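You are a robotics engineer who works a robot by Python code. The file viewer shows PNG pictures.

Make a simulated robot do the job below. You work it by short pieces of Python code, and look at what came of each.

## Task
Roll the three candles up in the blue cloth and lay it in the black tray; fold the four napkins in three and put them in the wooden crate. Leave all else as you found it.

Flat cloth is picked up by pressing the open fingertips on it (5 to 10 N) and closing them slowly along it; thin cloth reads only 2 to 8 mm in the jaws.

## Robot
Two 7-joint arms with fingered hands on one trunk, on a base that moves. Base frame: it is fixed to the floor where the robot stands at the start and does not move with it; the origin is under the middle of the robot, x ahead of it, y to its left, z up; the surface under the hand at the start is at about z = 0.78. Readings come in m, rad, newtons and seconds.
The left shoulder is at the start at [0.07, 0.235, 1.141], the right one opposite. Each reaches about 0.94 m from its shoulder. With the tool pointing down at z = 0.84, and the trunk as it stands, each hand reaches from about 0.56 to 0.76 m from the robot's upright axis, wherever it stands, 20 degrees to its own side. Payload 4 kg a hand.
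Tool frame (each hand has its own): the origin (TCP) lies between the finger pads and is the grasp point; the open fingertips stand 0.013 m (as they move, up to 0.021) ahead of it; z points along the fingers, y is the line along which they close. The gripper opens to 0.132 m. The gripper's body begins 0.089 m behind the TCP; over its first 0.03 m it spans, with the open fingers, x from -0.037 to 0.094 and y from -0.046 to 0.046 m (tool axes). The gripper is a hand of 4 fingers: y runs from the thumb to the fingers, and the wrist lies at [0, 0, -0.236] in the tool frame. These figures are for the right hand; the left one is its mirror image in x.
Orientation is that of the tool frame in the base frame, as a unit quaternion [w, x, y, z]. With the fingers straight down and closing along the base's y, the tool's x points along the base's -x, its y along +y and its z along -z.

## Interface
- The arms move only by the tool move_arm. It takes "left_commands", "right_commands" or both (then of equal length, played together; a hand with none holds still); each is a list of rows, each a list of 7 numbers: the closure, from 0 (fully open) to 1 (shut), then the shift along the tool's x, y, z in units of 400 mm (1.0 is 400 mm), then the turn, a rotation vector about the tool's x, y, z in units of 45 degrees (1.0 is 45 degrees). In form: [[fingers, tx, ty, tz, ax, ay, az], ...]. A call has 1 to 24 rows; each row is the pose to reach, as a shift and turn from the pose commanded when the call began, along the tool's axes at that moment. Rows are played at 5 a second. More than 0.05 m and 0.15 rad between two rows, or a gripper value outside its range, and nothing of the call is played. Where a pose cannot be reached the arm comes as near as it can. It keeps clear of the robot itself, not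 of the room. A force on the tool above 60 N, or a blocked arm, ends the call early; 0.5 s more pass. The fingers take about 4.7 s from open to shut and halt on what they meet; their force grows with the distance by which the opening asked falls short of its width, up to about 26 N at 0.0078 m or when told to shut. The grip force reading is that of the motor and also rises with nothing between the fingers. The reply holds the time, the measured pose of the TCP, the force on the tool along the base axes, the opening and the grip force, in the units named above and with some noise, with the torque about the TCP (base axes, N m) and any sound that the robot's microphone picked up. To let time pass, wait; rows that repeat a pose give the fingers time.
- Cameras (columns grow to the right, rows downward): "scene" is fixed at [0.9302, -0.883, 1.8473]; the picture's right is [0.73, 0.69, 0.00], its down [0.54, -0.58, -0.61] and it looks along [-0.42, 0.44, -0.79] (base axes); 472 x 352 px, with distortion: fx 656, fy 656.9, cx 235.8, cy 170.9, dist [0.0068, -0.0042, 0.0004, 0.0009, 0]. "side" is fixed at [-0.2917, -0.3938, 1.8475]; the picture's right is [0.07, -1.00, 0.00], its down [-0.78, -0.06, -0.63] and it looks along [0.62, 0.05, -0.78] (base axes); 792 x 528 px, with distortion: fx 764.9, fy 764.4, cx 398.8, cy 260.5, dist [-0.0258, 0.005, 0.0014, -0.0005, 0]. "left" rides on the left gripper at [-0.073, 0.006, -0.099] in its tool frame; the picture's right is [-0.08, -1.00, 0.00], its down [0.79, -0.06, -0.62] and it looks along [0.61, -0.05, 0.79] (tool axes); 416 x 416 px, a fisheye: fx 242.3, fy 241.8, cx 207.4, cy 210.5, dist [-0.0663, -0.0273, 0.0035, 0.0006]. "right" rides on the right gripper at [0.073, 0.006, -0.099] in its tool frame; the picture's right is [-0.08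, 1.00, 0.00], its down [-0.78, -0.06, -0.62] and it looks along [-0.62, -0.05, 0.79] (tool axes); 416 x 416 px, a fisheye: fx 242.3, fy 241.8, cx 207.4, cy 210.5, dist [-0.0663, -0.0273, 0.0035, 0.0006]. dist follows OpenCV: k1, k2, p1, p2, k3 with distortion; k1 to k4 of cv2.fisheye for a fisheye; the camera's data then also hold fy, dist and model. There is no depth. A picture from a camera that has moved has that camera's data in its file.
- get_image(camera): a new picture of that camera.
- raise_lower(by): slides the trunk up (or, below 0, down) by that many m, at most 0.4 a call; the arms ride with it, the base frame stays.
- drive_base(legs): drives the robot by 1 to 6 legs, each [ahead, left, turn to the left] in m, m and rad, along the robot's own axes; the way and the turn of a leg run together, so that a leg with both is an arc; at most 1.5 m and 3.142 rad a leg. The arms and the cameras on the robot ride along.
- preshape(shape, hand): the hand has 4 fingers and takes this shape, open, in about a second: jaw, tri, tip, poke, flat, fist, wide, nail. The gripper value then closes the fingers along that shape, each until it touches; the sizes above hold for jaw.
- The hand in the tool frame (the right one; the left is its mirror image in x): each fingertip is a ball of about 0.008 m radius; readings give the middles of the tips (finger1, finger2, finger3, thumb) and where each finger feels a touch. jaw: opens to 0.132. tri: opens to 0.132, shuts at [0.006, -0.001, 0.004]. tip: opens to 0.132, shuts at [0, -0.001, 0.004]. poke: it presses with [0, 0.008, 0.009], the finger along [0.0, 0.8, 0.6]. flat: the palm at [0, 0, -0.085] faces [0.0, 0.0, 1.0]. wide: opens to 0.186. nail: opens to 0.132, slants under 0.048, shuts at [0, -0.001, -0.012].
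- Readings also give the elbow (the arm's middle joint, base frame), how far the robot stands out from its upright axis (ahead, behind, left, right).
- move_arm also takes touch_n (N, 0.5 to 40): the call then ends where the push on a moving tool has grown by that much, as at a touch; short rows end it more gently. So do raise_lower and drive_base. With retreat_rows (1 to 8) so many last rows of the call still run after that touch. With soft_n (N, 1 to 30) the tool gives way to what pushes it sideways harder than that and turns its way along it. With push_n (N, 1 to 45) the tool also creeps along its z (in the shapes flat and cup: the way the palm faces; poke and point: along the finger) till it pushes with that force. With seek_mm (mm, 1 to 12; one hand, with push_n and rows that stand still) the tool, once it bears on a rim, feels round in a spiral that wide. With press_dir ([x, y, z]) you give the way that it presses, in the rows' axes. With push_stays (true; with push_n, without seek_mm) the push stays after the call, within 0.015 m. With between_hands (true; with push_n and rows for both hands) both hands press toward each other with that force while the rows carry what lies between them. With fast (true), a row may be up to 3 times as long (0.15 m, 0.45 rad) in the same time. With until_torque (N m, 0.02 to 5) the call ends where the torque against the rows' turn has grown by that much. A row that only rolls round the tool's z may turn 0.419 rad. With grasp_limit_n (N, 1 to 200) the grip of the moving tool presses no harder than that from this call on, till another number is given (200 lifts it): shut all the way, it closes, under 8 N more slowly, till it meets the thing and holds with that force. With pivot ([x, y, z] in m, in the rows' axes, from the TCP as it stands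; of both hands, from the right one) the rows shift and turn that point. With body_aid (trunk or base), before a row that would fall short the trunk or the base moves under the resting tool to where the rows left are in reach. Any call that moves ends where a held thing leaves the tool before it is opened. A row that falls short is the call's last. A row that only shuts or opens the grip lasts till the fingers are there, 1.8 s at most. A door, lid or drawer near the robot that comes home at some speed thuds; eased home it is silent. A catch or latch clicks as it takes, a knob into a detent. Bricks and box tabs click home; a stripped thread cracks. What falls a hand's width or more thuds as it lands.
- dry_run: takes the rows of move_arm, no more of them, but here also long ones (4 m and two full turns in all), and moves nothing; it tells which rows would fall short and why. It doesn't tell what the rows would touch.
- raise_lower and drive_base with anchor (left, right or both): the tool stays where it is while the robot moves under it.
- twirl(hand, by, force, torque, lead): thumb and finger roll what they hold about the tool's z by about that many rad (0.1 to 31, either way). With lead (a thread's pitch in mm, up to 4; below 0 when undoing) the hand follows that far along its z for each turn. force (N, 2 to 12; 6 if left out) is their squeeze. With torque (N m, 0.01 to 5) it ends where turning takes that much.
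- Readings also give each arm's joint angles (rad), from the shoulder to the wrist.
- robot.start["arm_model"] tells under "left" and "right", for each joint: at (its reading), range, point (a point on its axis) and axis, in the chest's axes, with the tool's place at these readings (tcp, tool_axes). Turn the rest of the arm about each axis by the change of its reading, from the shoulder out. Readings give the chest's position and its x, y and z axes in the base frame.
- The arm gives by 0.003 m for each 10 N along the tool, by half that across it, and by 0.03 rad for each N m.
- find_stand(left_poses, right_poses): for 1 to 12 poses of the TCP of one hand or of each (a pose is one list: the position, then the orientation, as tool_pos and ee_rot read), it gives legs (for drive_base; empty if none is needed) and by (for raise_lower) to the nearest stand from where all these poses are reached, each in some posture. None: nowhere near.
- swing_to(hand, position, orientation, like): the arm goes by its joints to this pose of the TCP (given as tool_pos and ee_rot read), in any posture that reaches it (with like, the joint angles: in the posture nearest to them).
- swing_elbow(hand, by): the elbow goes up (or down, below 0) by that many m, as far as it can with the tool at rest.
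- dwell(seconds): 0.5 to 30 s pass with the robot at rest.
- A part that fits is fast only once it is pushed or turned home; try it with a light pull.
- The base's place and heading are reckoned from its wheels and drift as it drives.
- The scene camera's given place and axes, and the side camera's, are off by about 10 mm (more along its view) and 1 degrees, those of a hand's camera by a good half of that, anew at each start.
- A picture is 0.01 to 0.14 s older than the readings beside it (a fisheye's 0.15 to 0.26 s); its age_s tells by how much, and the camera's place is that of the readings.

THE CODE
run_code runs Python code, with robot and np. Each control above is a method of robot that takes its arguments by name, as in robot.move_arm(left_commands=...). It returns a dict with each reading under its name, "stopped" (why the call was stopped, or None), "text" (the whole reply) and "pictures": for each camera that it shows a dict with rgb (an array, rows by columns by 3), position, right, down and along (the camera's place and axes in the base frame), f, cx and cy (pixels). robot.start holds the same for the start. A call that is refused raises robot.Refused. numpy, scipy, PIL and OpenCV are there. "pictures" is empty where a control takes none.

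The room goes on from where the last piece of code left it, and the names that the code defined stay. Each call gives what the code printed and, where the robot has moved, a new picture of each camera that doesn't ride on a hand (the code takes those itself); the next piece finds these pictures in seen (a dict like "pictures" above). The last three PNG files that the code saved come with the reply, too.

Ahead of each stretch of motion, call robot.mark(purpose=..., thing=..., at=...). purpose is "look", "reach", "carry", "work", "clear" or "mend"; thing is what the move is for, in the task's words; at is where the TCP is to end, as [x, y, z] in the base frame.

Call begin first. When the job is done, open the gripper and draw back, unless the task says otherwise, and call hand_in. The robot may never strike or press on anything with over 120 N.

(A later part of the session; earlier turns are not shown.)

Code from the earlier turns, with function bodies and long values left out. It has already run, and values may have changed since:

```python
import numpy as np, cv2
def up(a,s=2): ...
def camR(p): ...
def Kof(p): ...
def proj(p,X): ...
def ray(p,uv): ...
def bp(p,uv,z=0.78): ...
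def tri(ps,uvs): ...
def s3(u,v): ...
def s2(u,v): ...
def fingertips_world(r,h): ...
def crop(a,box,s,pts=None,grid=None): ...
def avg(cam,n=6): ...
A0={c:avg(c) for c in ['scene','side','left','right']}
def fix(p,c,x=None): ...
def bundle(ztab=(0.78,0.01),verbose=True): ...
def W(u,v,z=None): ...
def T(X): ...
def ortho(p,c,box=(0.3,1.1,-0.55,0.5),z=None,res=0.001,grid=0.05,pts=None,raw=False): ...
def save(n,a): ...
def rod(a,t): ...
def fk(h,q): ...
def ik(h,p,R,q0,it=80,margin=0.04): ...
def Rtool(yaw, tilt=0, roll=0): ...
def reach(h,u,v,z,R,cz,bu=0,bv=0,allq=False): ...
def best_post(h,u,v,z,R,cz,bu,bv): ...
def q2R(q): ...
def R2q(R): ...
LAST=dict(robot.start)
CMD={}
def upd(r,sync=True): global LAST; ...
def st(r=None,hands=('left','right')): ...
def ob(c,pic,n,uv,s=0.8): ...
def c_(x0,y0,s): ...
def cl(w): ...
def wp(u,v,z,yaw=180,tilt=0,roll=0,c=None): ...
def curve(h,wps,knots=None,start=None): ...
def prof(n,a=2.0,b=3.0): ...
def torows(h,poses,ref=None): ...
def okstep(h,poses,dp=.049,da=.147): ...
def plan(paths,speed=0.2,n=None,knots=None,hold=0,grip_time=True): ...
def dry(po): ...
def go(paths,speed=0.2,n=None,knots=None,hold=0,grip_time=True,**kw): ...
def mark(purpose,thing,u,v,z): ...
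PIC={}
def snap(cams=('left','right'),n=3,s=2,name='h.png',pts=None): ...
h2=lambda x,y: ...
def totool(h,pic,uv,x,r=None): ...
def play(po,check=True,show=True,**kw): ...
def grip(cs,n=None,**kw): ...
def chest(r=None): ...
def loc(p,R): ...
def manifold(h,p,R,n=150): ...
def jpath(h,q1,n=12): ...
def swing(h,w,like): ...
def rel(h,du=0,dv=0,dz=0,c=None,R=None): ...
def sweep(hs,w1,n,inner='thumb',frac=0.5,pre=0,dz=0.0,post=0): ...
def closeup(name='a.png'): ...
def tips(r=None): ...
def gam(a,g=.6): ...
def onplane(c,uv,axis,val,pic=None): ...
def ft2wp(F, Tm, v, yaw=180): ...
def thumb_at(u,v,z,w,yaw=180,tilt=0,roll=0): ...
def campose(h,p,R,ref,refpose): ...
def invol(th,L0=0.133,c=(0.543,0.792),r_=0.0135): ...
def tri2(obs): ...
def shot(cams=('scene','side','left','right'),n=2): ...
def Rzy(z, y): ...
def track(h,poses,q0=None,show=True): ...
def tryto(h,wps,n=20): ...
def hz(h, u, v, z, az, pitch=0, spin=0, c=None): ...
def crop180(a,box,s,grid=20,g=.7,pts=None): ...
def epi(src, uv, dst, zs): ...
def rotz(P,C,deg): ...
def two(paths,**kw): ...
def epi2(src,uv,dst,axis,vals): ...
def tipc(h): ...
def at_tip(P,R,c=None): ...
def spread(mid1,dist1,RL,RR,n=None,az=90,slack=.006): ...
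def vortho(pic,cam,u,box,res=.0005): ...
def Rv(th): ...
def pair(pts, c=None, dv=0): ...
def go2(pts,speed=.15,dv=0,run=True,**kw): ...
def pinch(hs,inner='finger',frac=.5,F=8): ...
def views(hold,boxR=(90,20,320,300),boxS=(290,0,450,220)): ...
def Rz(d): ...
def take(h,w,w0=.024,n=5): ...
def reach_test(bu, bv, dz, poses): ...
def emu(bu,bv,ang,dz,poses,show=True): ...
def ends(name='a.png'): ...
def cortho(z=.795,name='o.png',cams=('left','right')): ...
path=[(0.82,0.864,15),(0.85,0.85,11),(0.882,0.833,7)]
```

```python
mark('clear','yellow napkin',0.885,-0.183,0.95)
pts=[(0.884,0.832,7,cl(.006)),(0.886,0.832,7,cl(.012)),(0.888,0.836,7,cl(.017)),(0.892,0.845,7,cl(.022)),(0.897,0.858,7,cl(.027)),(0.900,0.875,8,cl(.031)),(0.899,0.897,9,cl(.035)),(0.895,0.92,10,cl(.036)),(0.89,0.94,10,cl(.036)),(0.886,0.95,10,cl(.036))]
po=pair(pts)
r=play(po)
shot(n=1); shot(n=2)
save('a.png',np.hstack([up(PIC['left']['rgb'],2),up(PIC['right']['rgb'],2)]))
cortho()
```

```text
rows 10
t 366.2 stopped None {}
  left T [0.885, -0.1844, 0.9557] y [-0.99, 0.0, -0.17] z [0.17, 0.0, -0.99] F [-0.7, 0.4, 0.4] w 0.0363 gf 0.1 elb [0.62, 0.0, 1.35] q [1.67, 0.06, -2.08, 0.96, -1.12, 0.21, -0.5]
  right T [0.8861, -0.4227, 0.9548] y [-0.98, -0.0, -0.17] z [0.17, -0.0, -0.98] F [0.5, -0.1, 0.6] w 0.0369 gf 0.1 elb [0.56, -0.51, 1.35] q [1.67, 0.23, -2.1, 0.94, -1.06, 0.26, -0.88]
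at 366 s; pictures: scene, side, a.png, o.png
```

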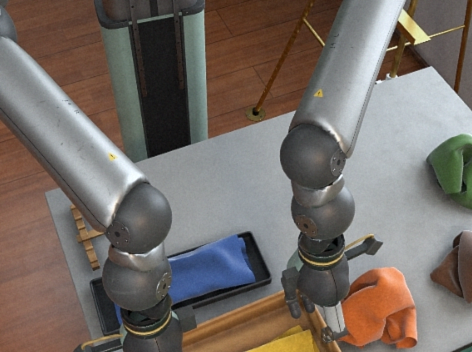

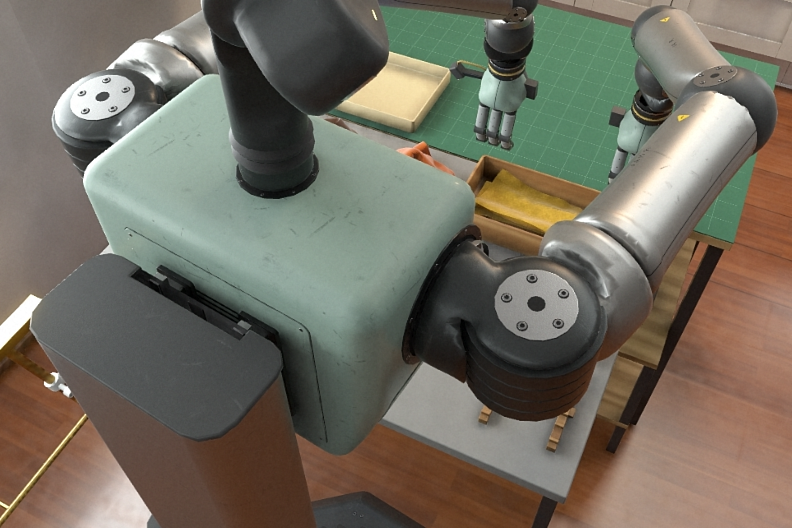

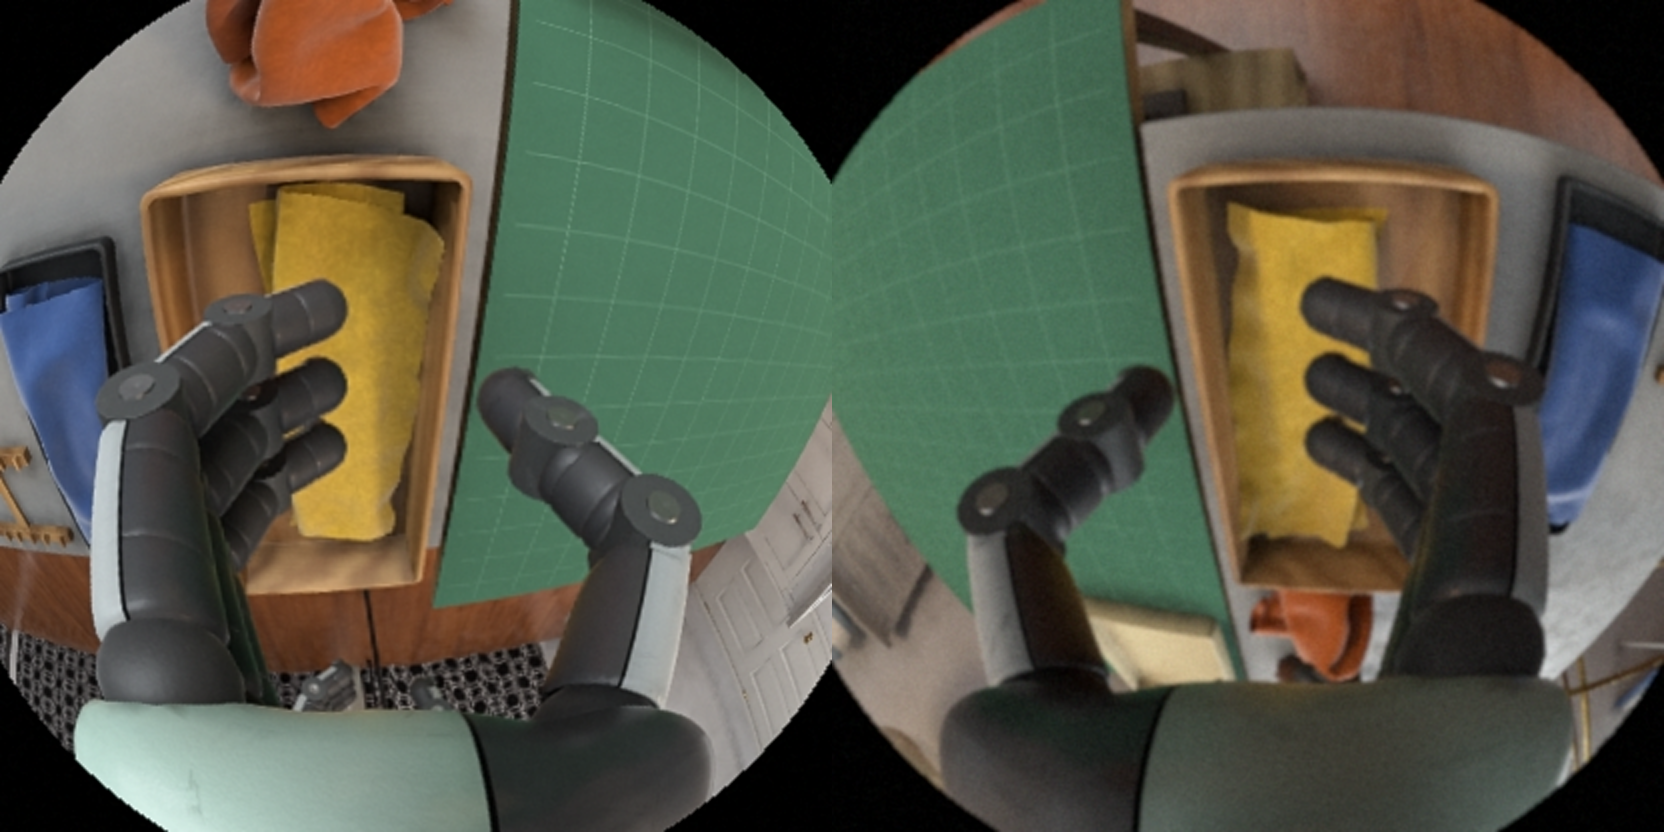

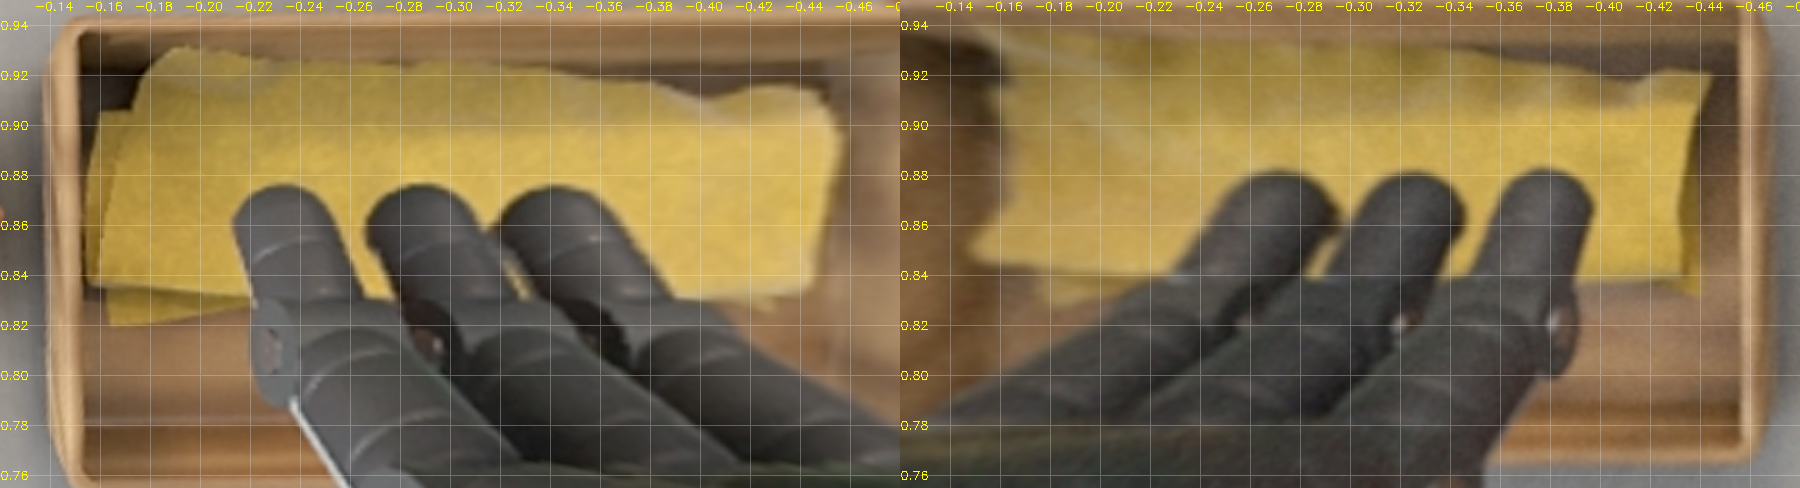

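```python
shot(n=4)
save('a.png',np.hstack([gam(crop(PIC['left']['rgb'],(100,70,260,290),5,grid=20),.8),gam(crop(PIC['right']['rgb'],(170,70,330,290),5,grid=20),.7)]))
save('b.png',np.hstack([gam(crop(PIC['scene']['rgb'],(320,250,440,352),8,grid=10),.9),gam(crop(PIC['left']['rgb'],(95,0,235,102),7,grid=10),.9)[:714].repeat(1,0) if False else np.pad(gam(crop(PIC['left']['rgb'],(95,0,235,102),7,grid=10),.9),((0,102),(0,0),(0,0)))]))
print(A0.keys())
X=np.array([W(.85,-.02,.81),W(.85,.18,.81),W(.66,.30,.81)])
print(proj(fix(A0['side'],'side'),X),proj(fix(A0['scene'],'scene'),X))
save('c.png',np.hstack([gam(crop(A0['side']['rgb'],(230,90,490,230),7,grid=10),.9)]))
```

```text
dict_keys(['scene', 'side', 'left', 'right'])
[[411.03745612 172.90382304]
 [322.13548663 142.00716848]
 [218.70593698 182.90405684]] [[382.68871334 305.45254487]
 [479.0369651  265.66400609]
 [471.81171802 167.32664618]]
at 366 s; pictures: a.png, b.png, c.png
```

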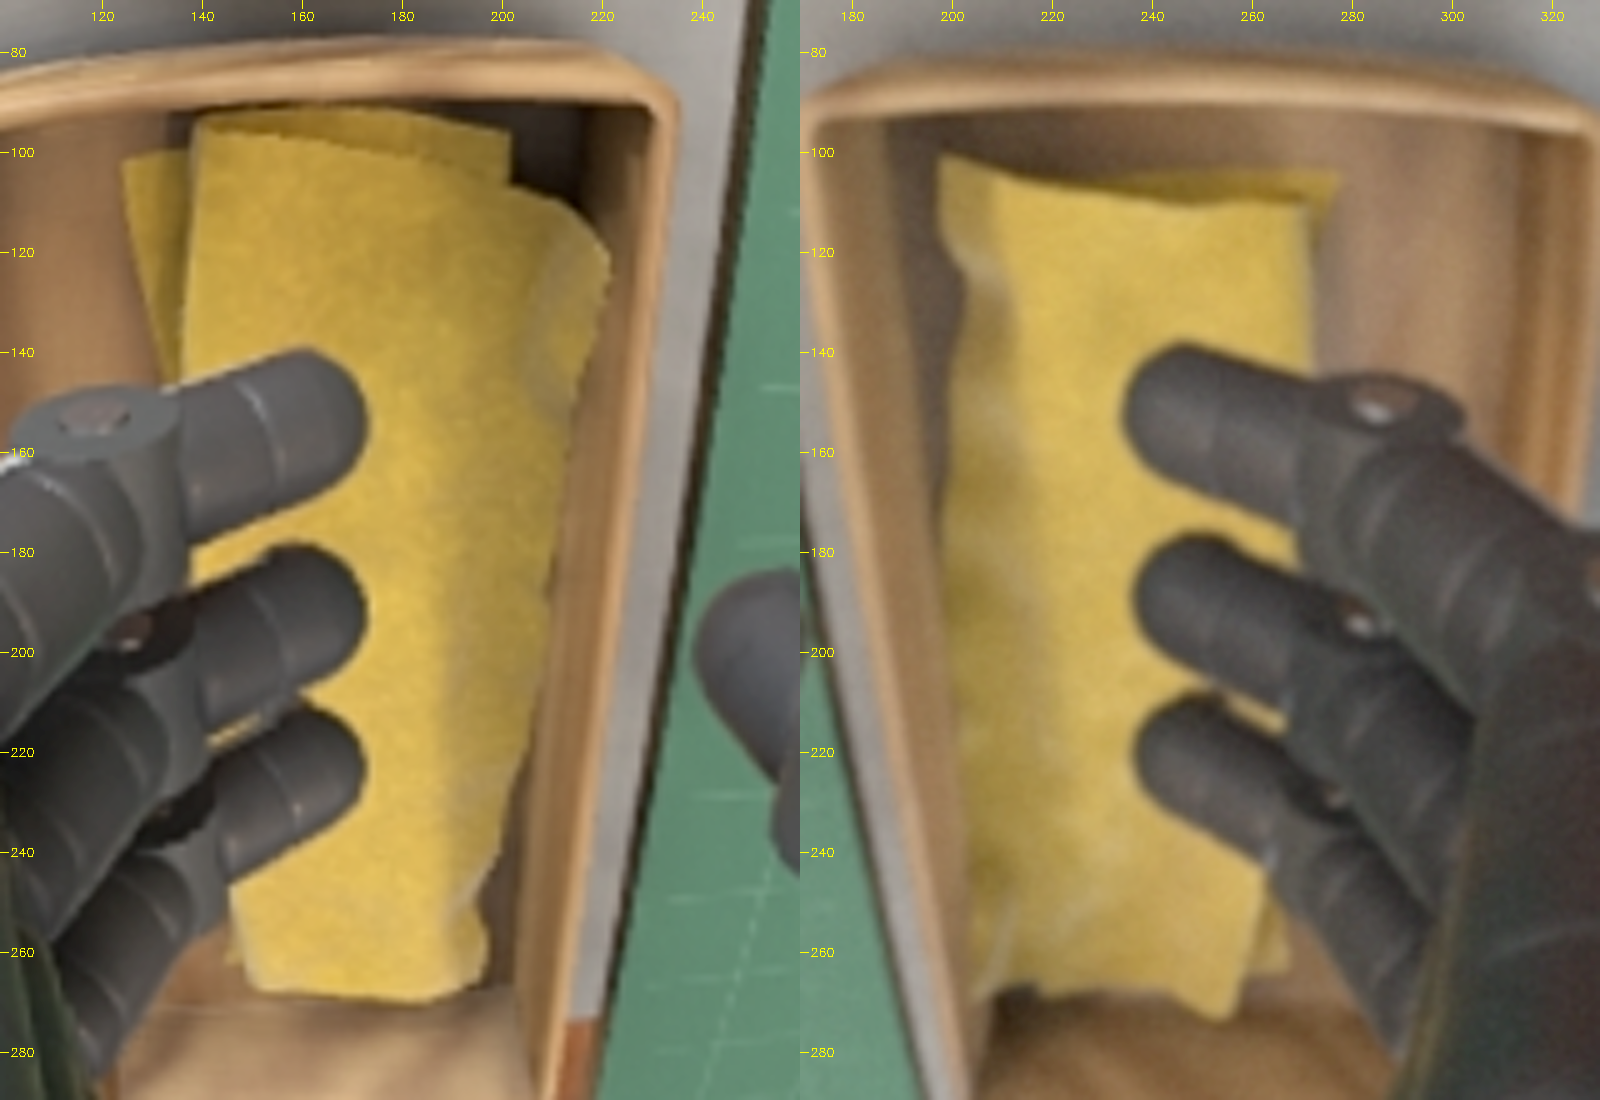

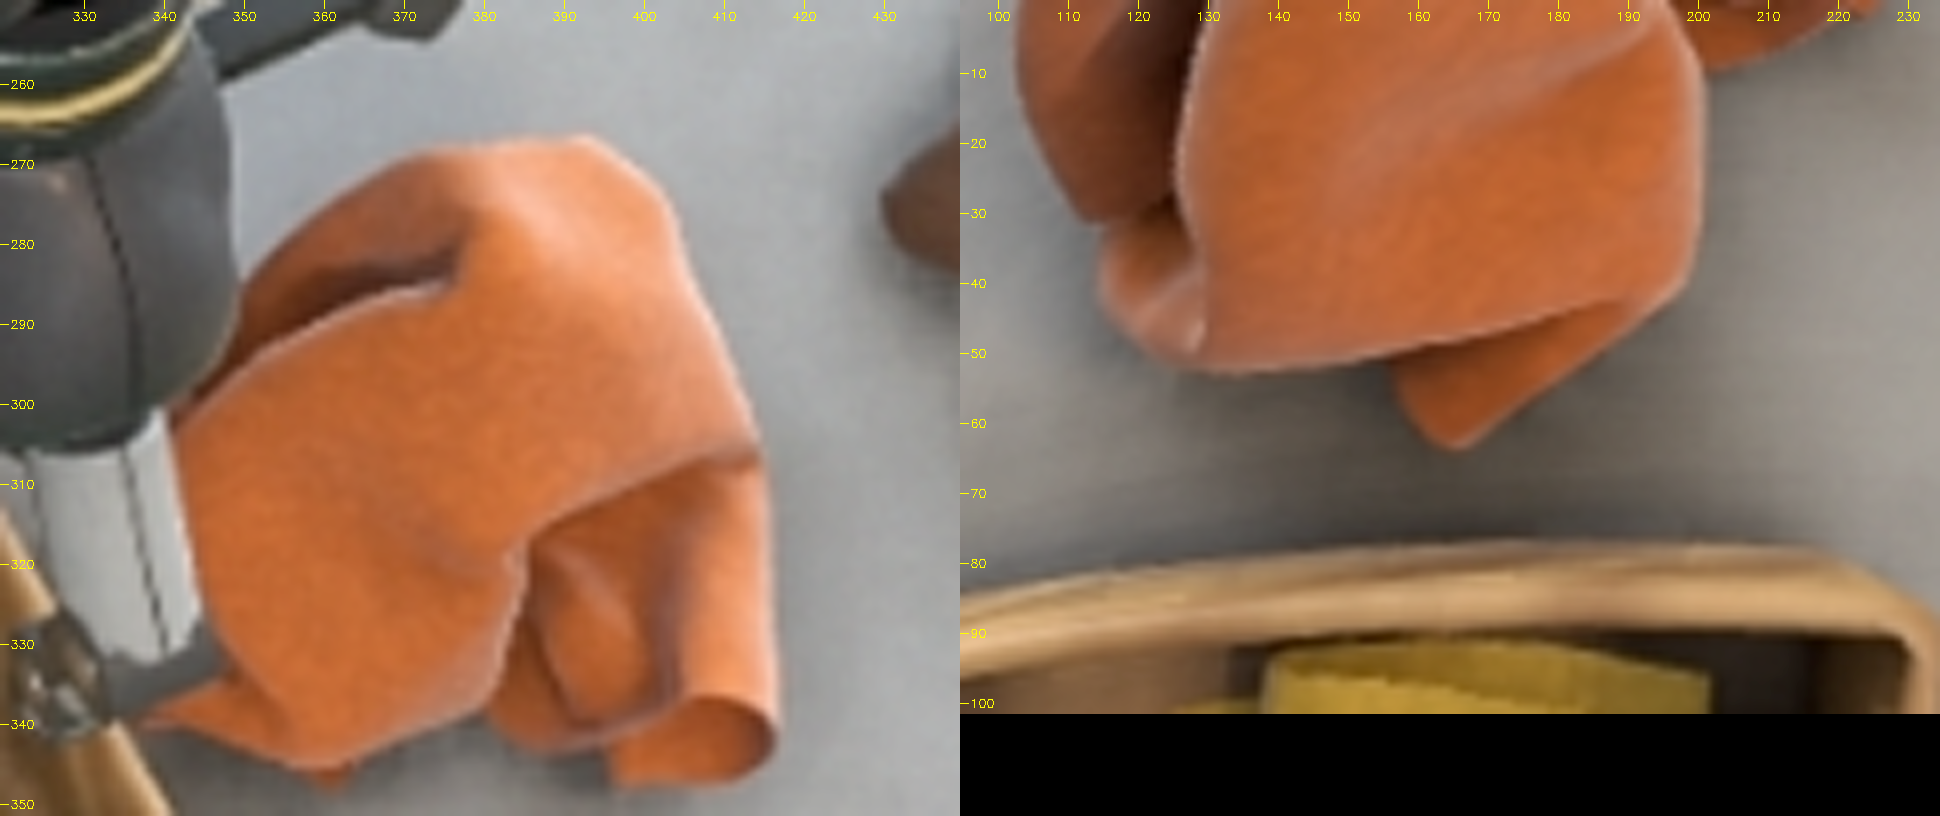

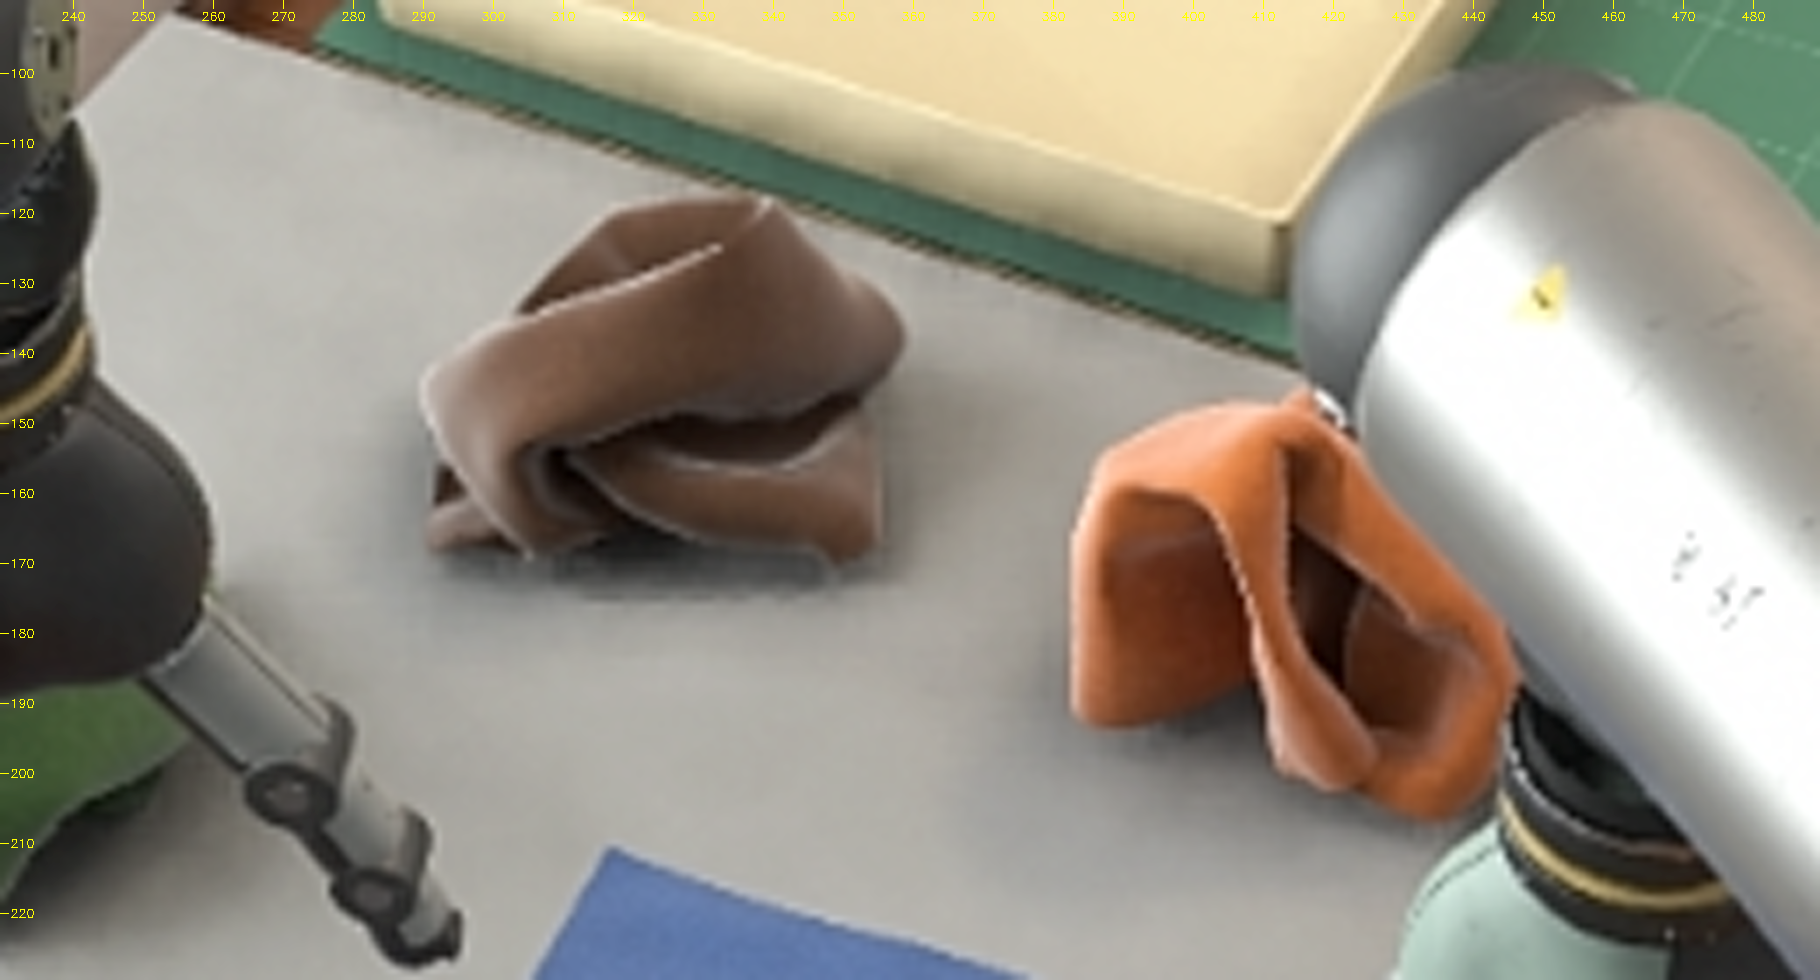

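```python
print('yellow right corner',tri2([(PIC['left'],'left',(196,262)),(PIC['right'],'right',(198,101))]))
print('yellow left fold2',tri2([(PIC['left'],'left',(140,94)),(PIC['right'],'right',(255,273))]))
print('orange corner',tri2([(PIC['left'],'left',(165.5,63)),(PIC['scene'],'scene',(336,340))]))
save('a.png',np.hstack([gam(crop(A0['scene']['rgb'],(310,250,440,352),7,grid=10),.9),gam(crop(PIC['side']['rgb'],(370,120,480,222),7,grid=10),.9)]))
save('b.png',gam(crop(PIC['right']['rgb'],(190,280,290,350),10,grid=10),.7))
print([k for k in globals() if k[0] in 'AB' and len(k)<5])
```

```text
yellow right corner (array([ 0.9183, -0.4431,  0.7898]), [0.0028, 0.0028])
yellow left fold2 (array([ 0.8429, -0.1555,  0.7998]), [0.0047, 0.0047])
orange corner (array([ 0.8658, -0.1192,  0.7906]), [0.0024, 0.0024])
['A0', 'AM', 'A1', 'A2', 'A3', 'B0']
at 366 s; pictures: a.png, b.png
```

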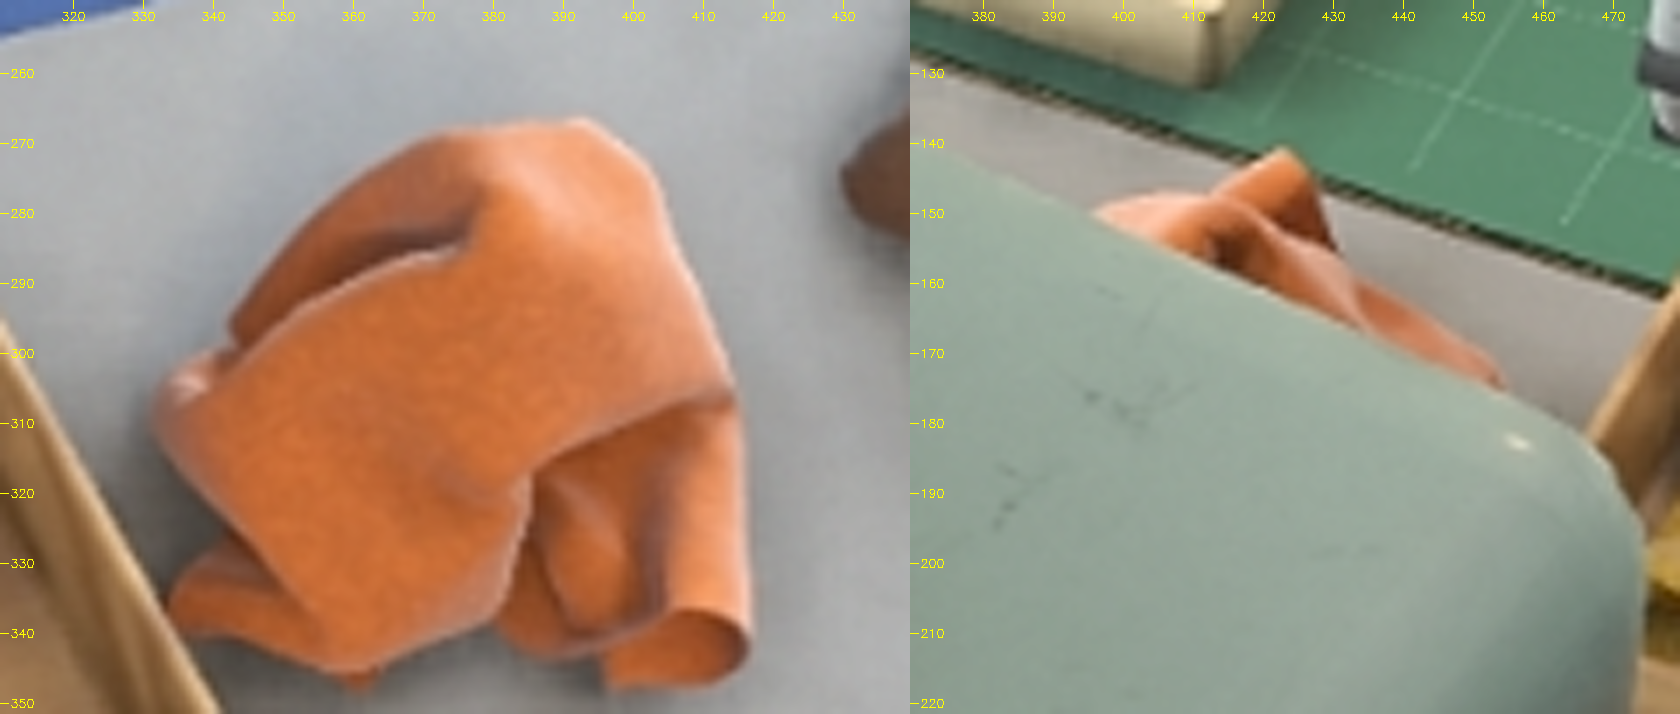

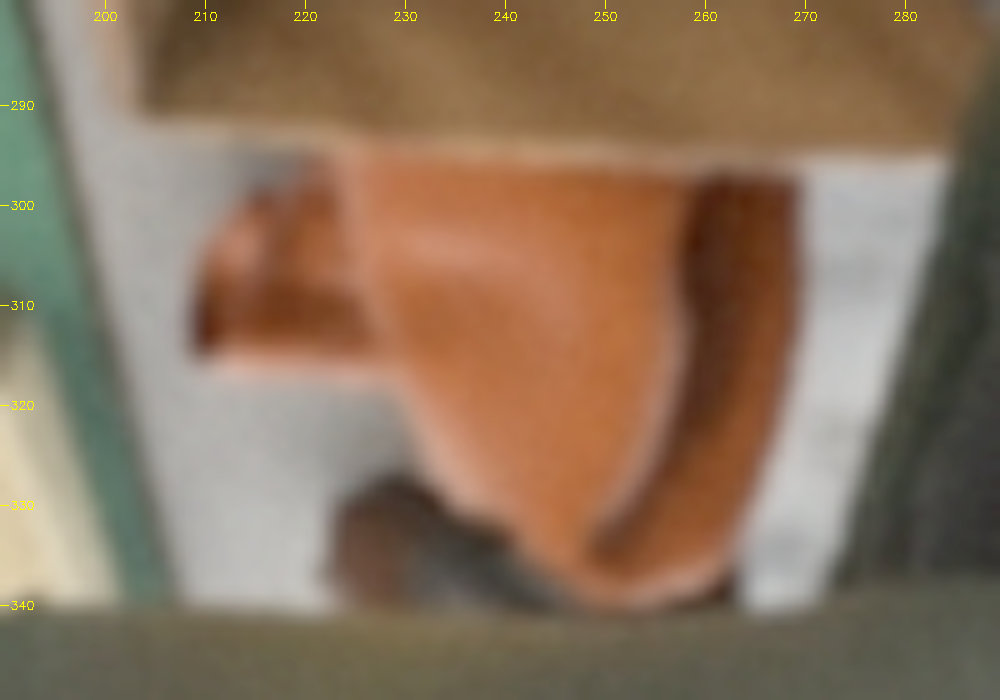

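```python
print('loop top',tri2([(PIC['side'],'side',(423,141)),(PIC['scene'],'scene',(411,337))]))
print('loop top',tri2([(PIC['side'],'side',(423,141)),(PIC['scene'],'scene',(411,337)),(PIC['right'],'right',(209.5,315.5))]))
print('corner',onplane('scene',np.array([[396,347.],[362,348],[416,342]]),'z',.783).round(3))
print('ridge near',onplane('scene',np.array([[409,310.],[410,322]]),'z',.815).round(3))
print('top',tri2([(A0['side'],'side',(412,149)),(PIC['scene'],'scene',(381,278))]))
save('o.png',np.hstack([gam(ortho(A0['scene'],'scene',(0.76,0.97,-0.14,0.08),z=z,res=.0003,grid=.02),.9) for z in (.785,.815)]))
```

```text
loop top (array([ 0.9228, -0.0126,  0.8299]), [0.0019, 0.0019])
loop top (array([ 0.9286, -0.0118,  0.8243]), [0.0036, 0.007, 0.008])
corner [[ 0.916 -0.027  0.783]
 [ 0.895 -0.081  0.783]
 [ 0.921  0.009  0.783]]
ridge near [[0.876 0.015 0.815]
 [0.896 0.005 0.815]]
top (array([ 0.8334, -0.0299,  0.8894]), [0.0012, 0.0012])
at 366 s; pictures: o.png
```

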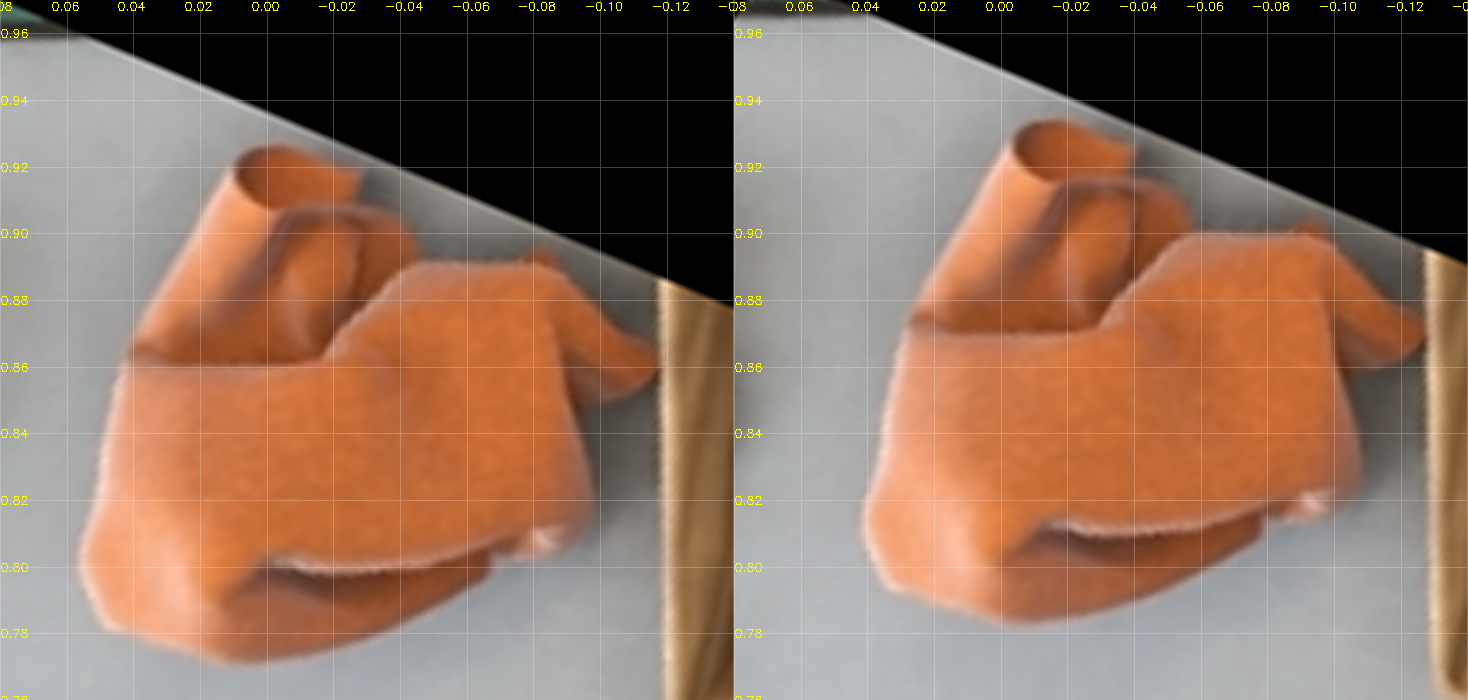

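```python
RO=Rv(10)@Rtool(240)
po=two({'left':[at_tip((0.895,-0.10,0.955),Rv(10)@Rtool(212),cl(.04)),at_tip((0.905,-0.02,0.925),Rv(10)@Rtool(236),cl(.042)),at_tip((0.908,-0.006,0.885),RO,cl(.042))]},speed=.2)
q,_=track('left',po['left'],show=False)
track('left',[at_tip((0.912,-0.005,0.808),RO)],q0=q)
```

```text
rows 12 True
left err 0.0003 margin 0.29 q [ 1.5   0.42 -1.92  0.97 -1.08  0.04  0.19] elb [0.62 0.13 1.29]
left err 0.0 margin 0.51 q [ 1.35  0.31 -1.97  0.73 -0.96  0.08  0.12] elb [0.62 0.09 1.24]
at 366 s; pictures: scene, side
```

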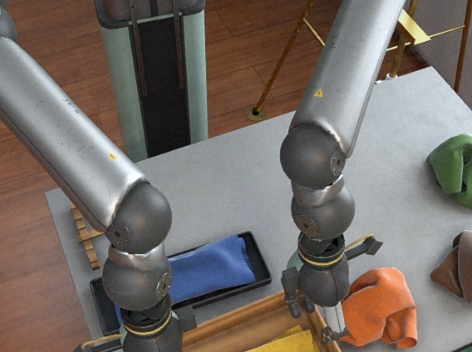

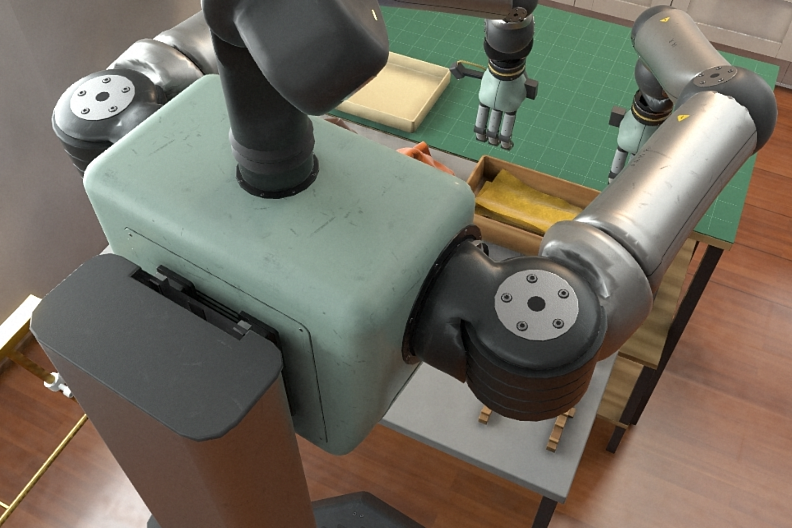

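```python
print(T(CMD['left'][0]).round(4),T(CMD['right'][0]).round(4),LAST['time_s'])
if abs(T(CMD['left'][0])[1]+0.184)<0.01:
    mark('reach','orange napkin',0.912,-0.005,0.812)
    r=play(po)
shot(n=1); shot(n=2)
save('a.png',np.hstack([gam(crop(PIC['left']['rgb'],(60,0,360,300),3,grid=20),.9),gam(crop(PIC['scene']['rgb'],(340,252,440,352),9,grid=10),.9)]))
```

```text
[ 0.8851 -0.185   0.9549] [ 0.8851 -0.424   0.9549] 366.2
rows 12
t 369.0 stopped None {}
  left T [0.9064, -0.0044, 0.8903] y [-0.49, -0.87, -0.09] z [0.17, 0.0, -0.98] F [-0.4, 0.6, -0.1] w 0.0418 gf 0.2 elb [0.62, 0.13, 1.3] q [1.5, 0.43, -1.91, 0.99, -1.08, 0.02, 0.2]
at 369 s; pictures: scene, side, a.png
```

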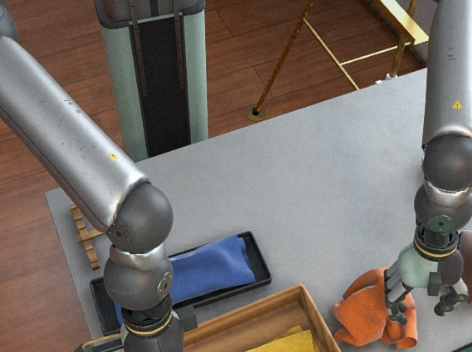

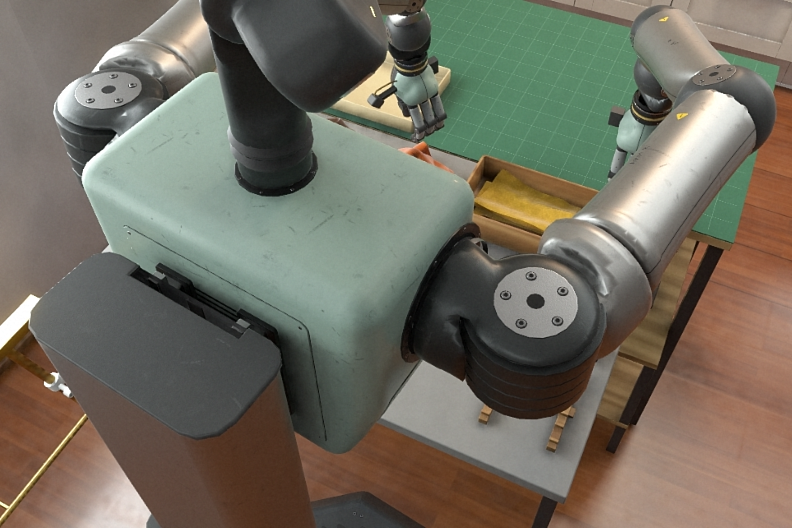

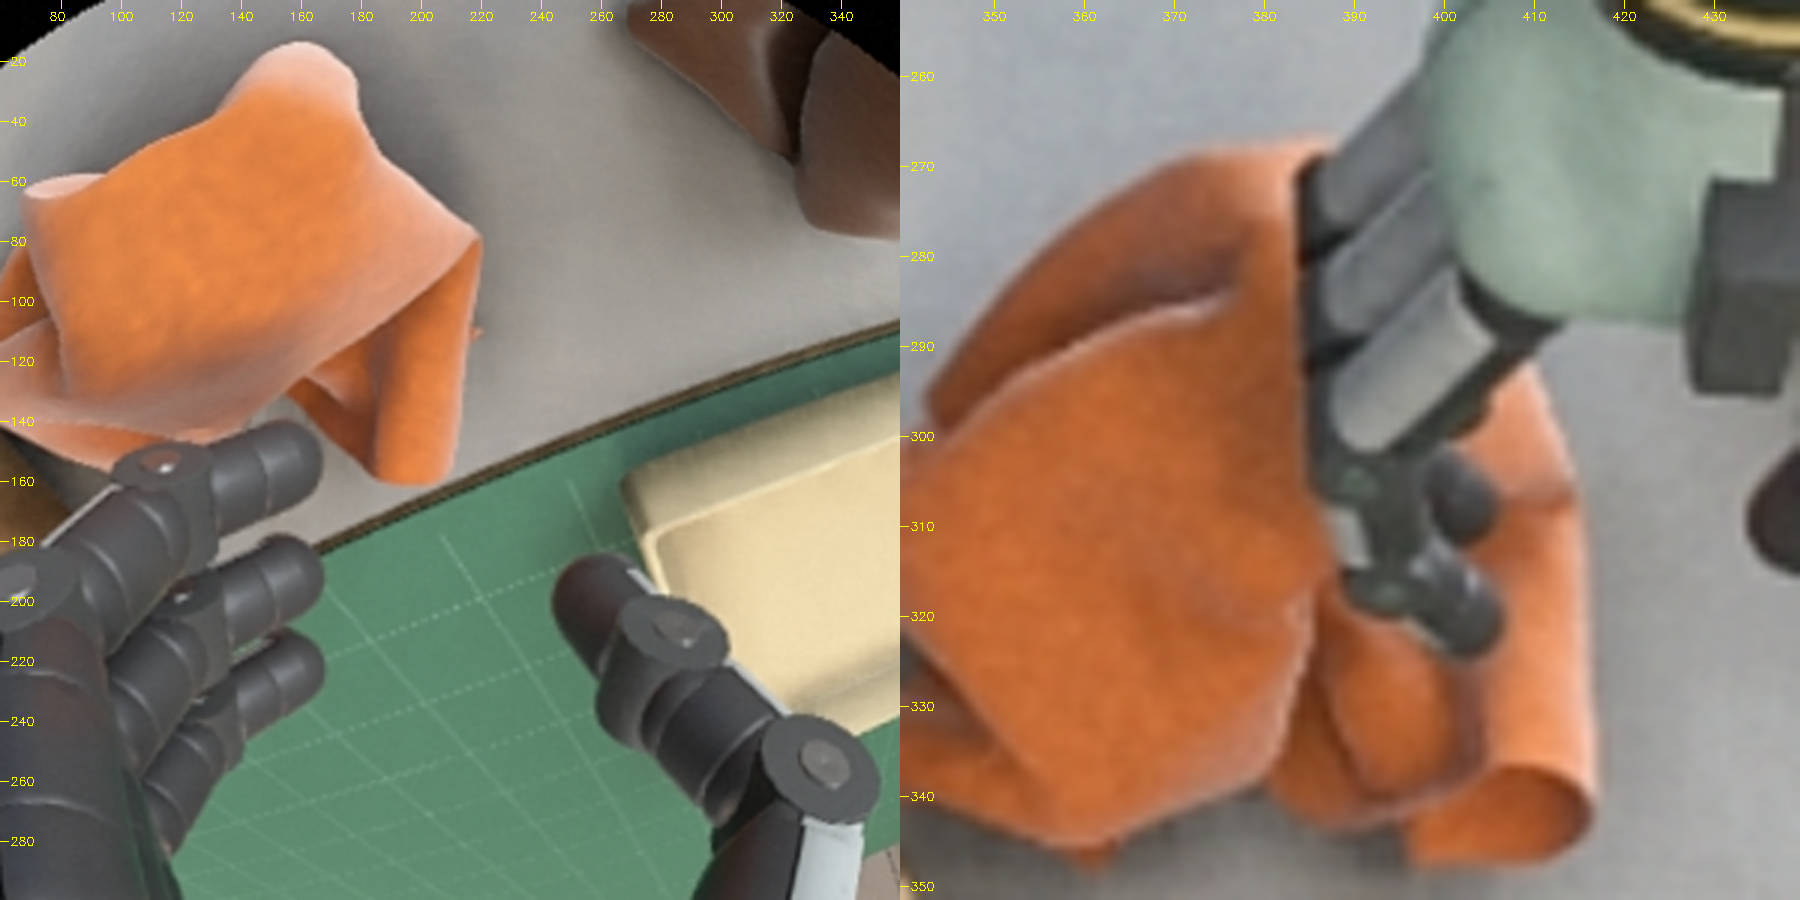

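```python
print(tri2([(PIC['side'],'side',(423,141)),(PIC['scene'],'scene',(410,336.5)),(PIC['left'],'left',(198,161))]))
print(tri2([(PIC['scene'],'scene',(410,336.5)),(PIC['left'],'left',(198,161))]))
print(tri2([(PIC['side'],'side',(423,141)),(PIC['left'],'left',(198,161))]))
print(onplane('left',np.array([[185,158.],[210,158],[186,140],[211,140],[189,110],[215,110]]),'z',.818).round(4))
```

```text
(array([ 0.9216, -0.0136,  0.831 ]), [0.0024, 0.0024, 0.0001])
(array([ 0.9221, -0.0148,  0.8296]), [0.0009, 0.0009])
(array([ 0.9191, -0.0126,  0.8346]), [0.0002, 0.0002])
[[ 9.225e-01 -2.540e-02  8.180e-01]
 [ 9.322e-01 -7.200e-03  8.180e-01]
 [ 9.074e-01 -1.650e-02  8.180e-01]
 [ 9.165e-01  8.000e-04  8.180e-01]
 [ 8.850e-01 -2.500e-03  8.180e-01]
 [ 8.936e-01  1.440e-02  8.180e-01]]
at 369 s; pictures: none, as the robot has not moved
```

```python
r=take('left',at_tip((0.909,-0.0065,0.813),RO),w0=.036,n=6)
shot(('left','scene'),n=1); shot(('left','scene'),n=2)
save('a.png',np.hstack([gam(crop(PIC['left']['rgb'],(60,0,360,300),3,grid=20),.9),gam(crop(PIC['scene']['rgb'],(340,252,440,352),9,grid=10),.9)]))
```

```text
rows 13
t 376.3 stopped None {}
  left T [0.9086, -0.0055, 0.8185] y [-0.49, -0.87, -0.09] z [0.17, 0.0, -0.98] F [-0.8, 0.4, 0.1] w 0.0 gf 6.8 elb [0.61, 0.1, 1.25] q [1.36, 0.34, -1.94, 0.79, -0.97, 0.05, 0.13]
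at 379 s; pictures: scene, side, a.png
```

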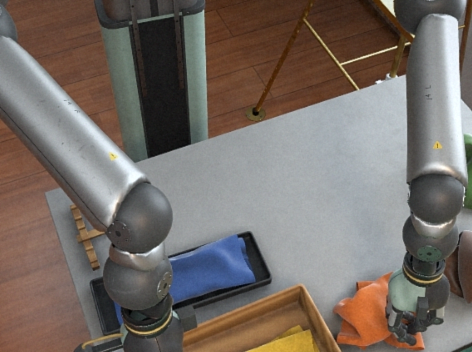

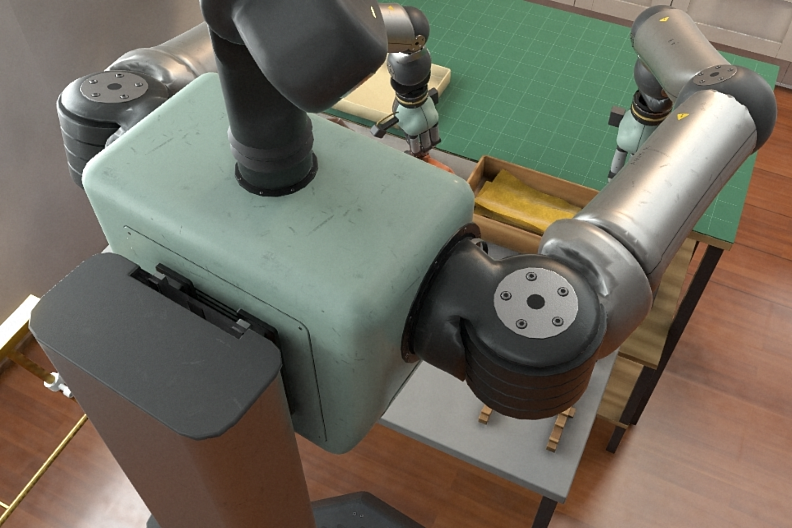

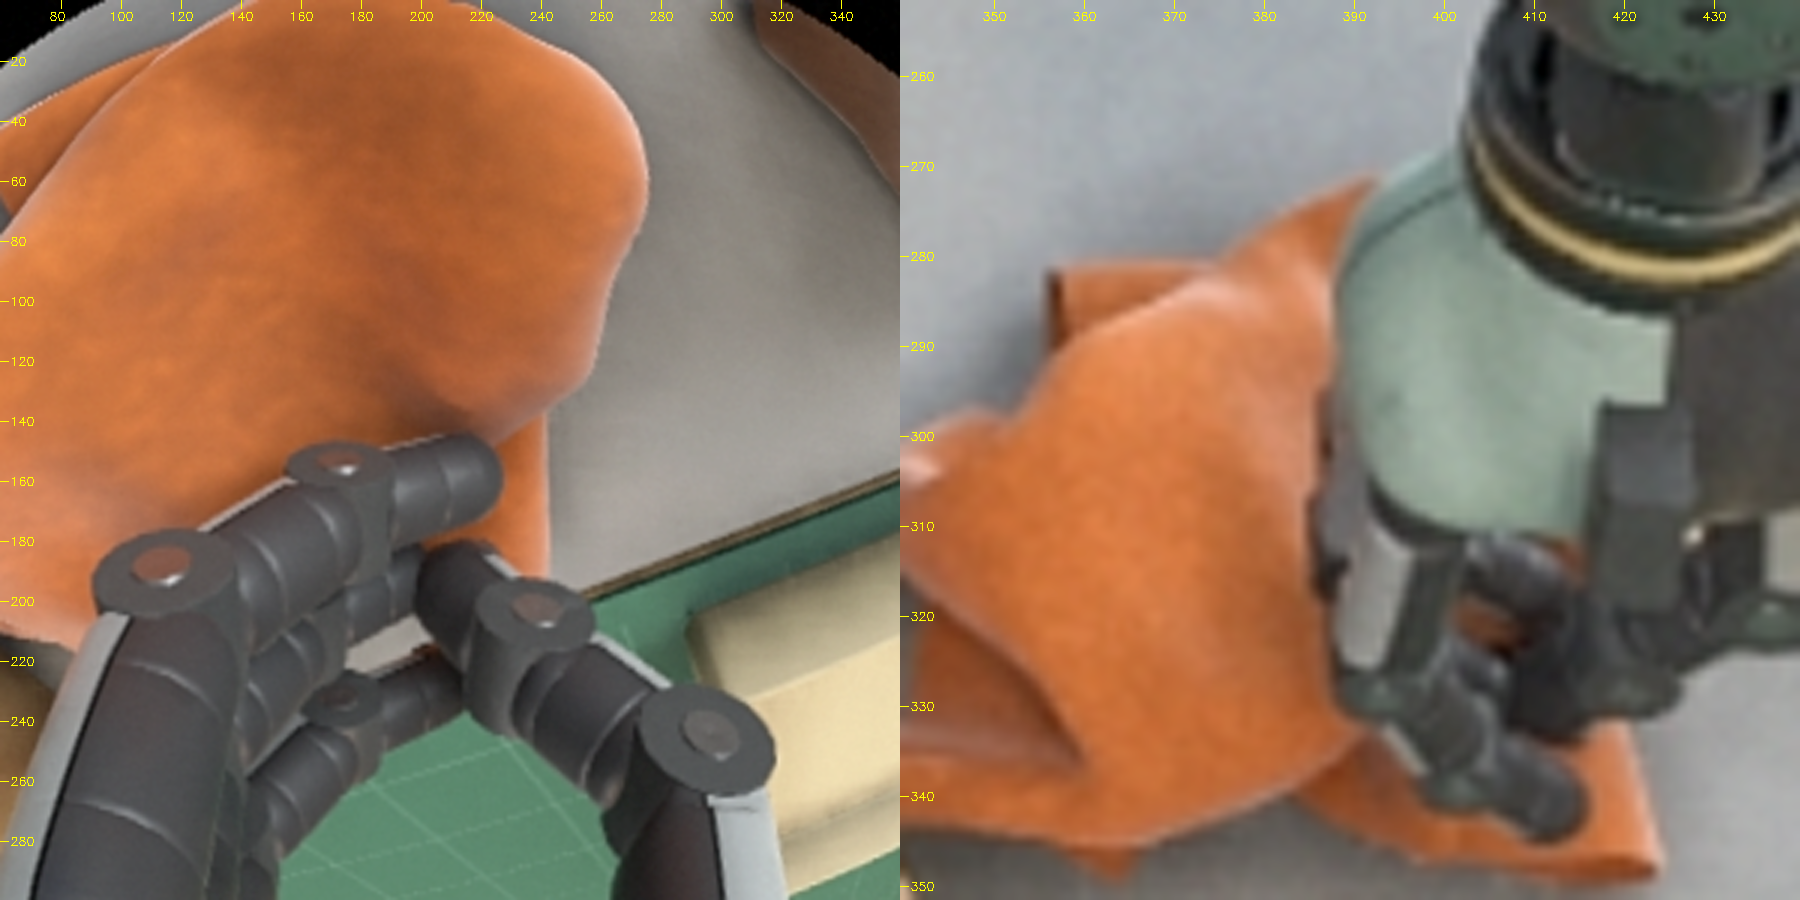

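```python
for z in (.785,.79,.80):
    print(z,onplane('scene',np.array([[424,348.],[420,333],[396,347],[383,340]]),'z',z).round(3).tolist())
    print(z,onplane('left',np.array([[242,190.],[241,160],[241,135]]),'z',z).round(3).tolist())
print(fingertips_world('left') if False else '')
save('a.png',np.hstack([gam(ortho(PIC[c],c,(0.76,0.97,-0.12,0.10),z=.79,res=.0003,grid=.02),.9) for c in ('scene','left')]))
```

```text
0.785 [[0.936, 0.015, 0.785], [0.911, 0.023, 0.785], [0.916, -0.028, 0.785], [0.897, -0.042, 0.785]]
0.785 [[0.944, 0.009, 0.785], [0.918, 0.017, 0.785], [0.901, 0.024, 0.785]]
0.79 [[0.937, 0.013, 0.79], [0.912, 0.021, 0.79], [0.918, -0.03, 0.79], [0.898, -0.044, 0.79]]
0.79 [[0.939, 0.01, 0.79], [0.915, 0.018, 0.79], [0.897, 0.024, 0.79]]
0.8 [[0.94, 0.008, 0.8], [0.915, 0.016, 0.8], [0.92, -0.034, 0.8], [0.901, -0.048, 0.8]]
0.8 [[0.93, 0.011, 0.8], [0.907, 0.019, 0.8], [0.891, 0.024, 0.8]]
at 379 s; pictures: a.png
```

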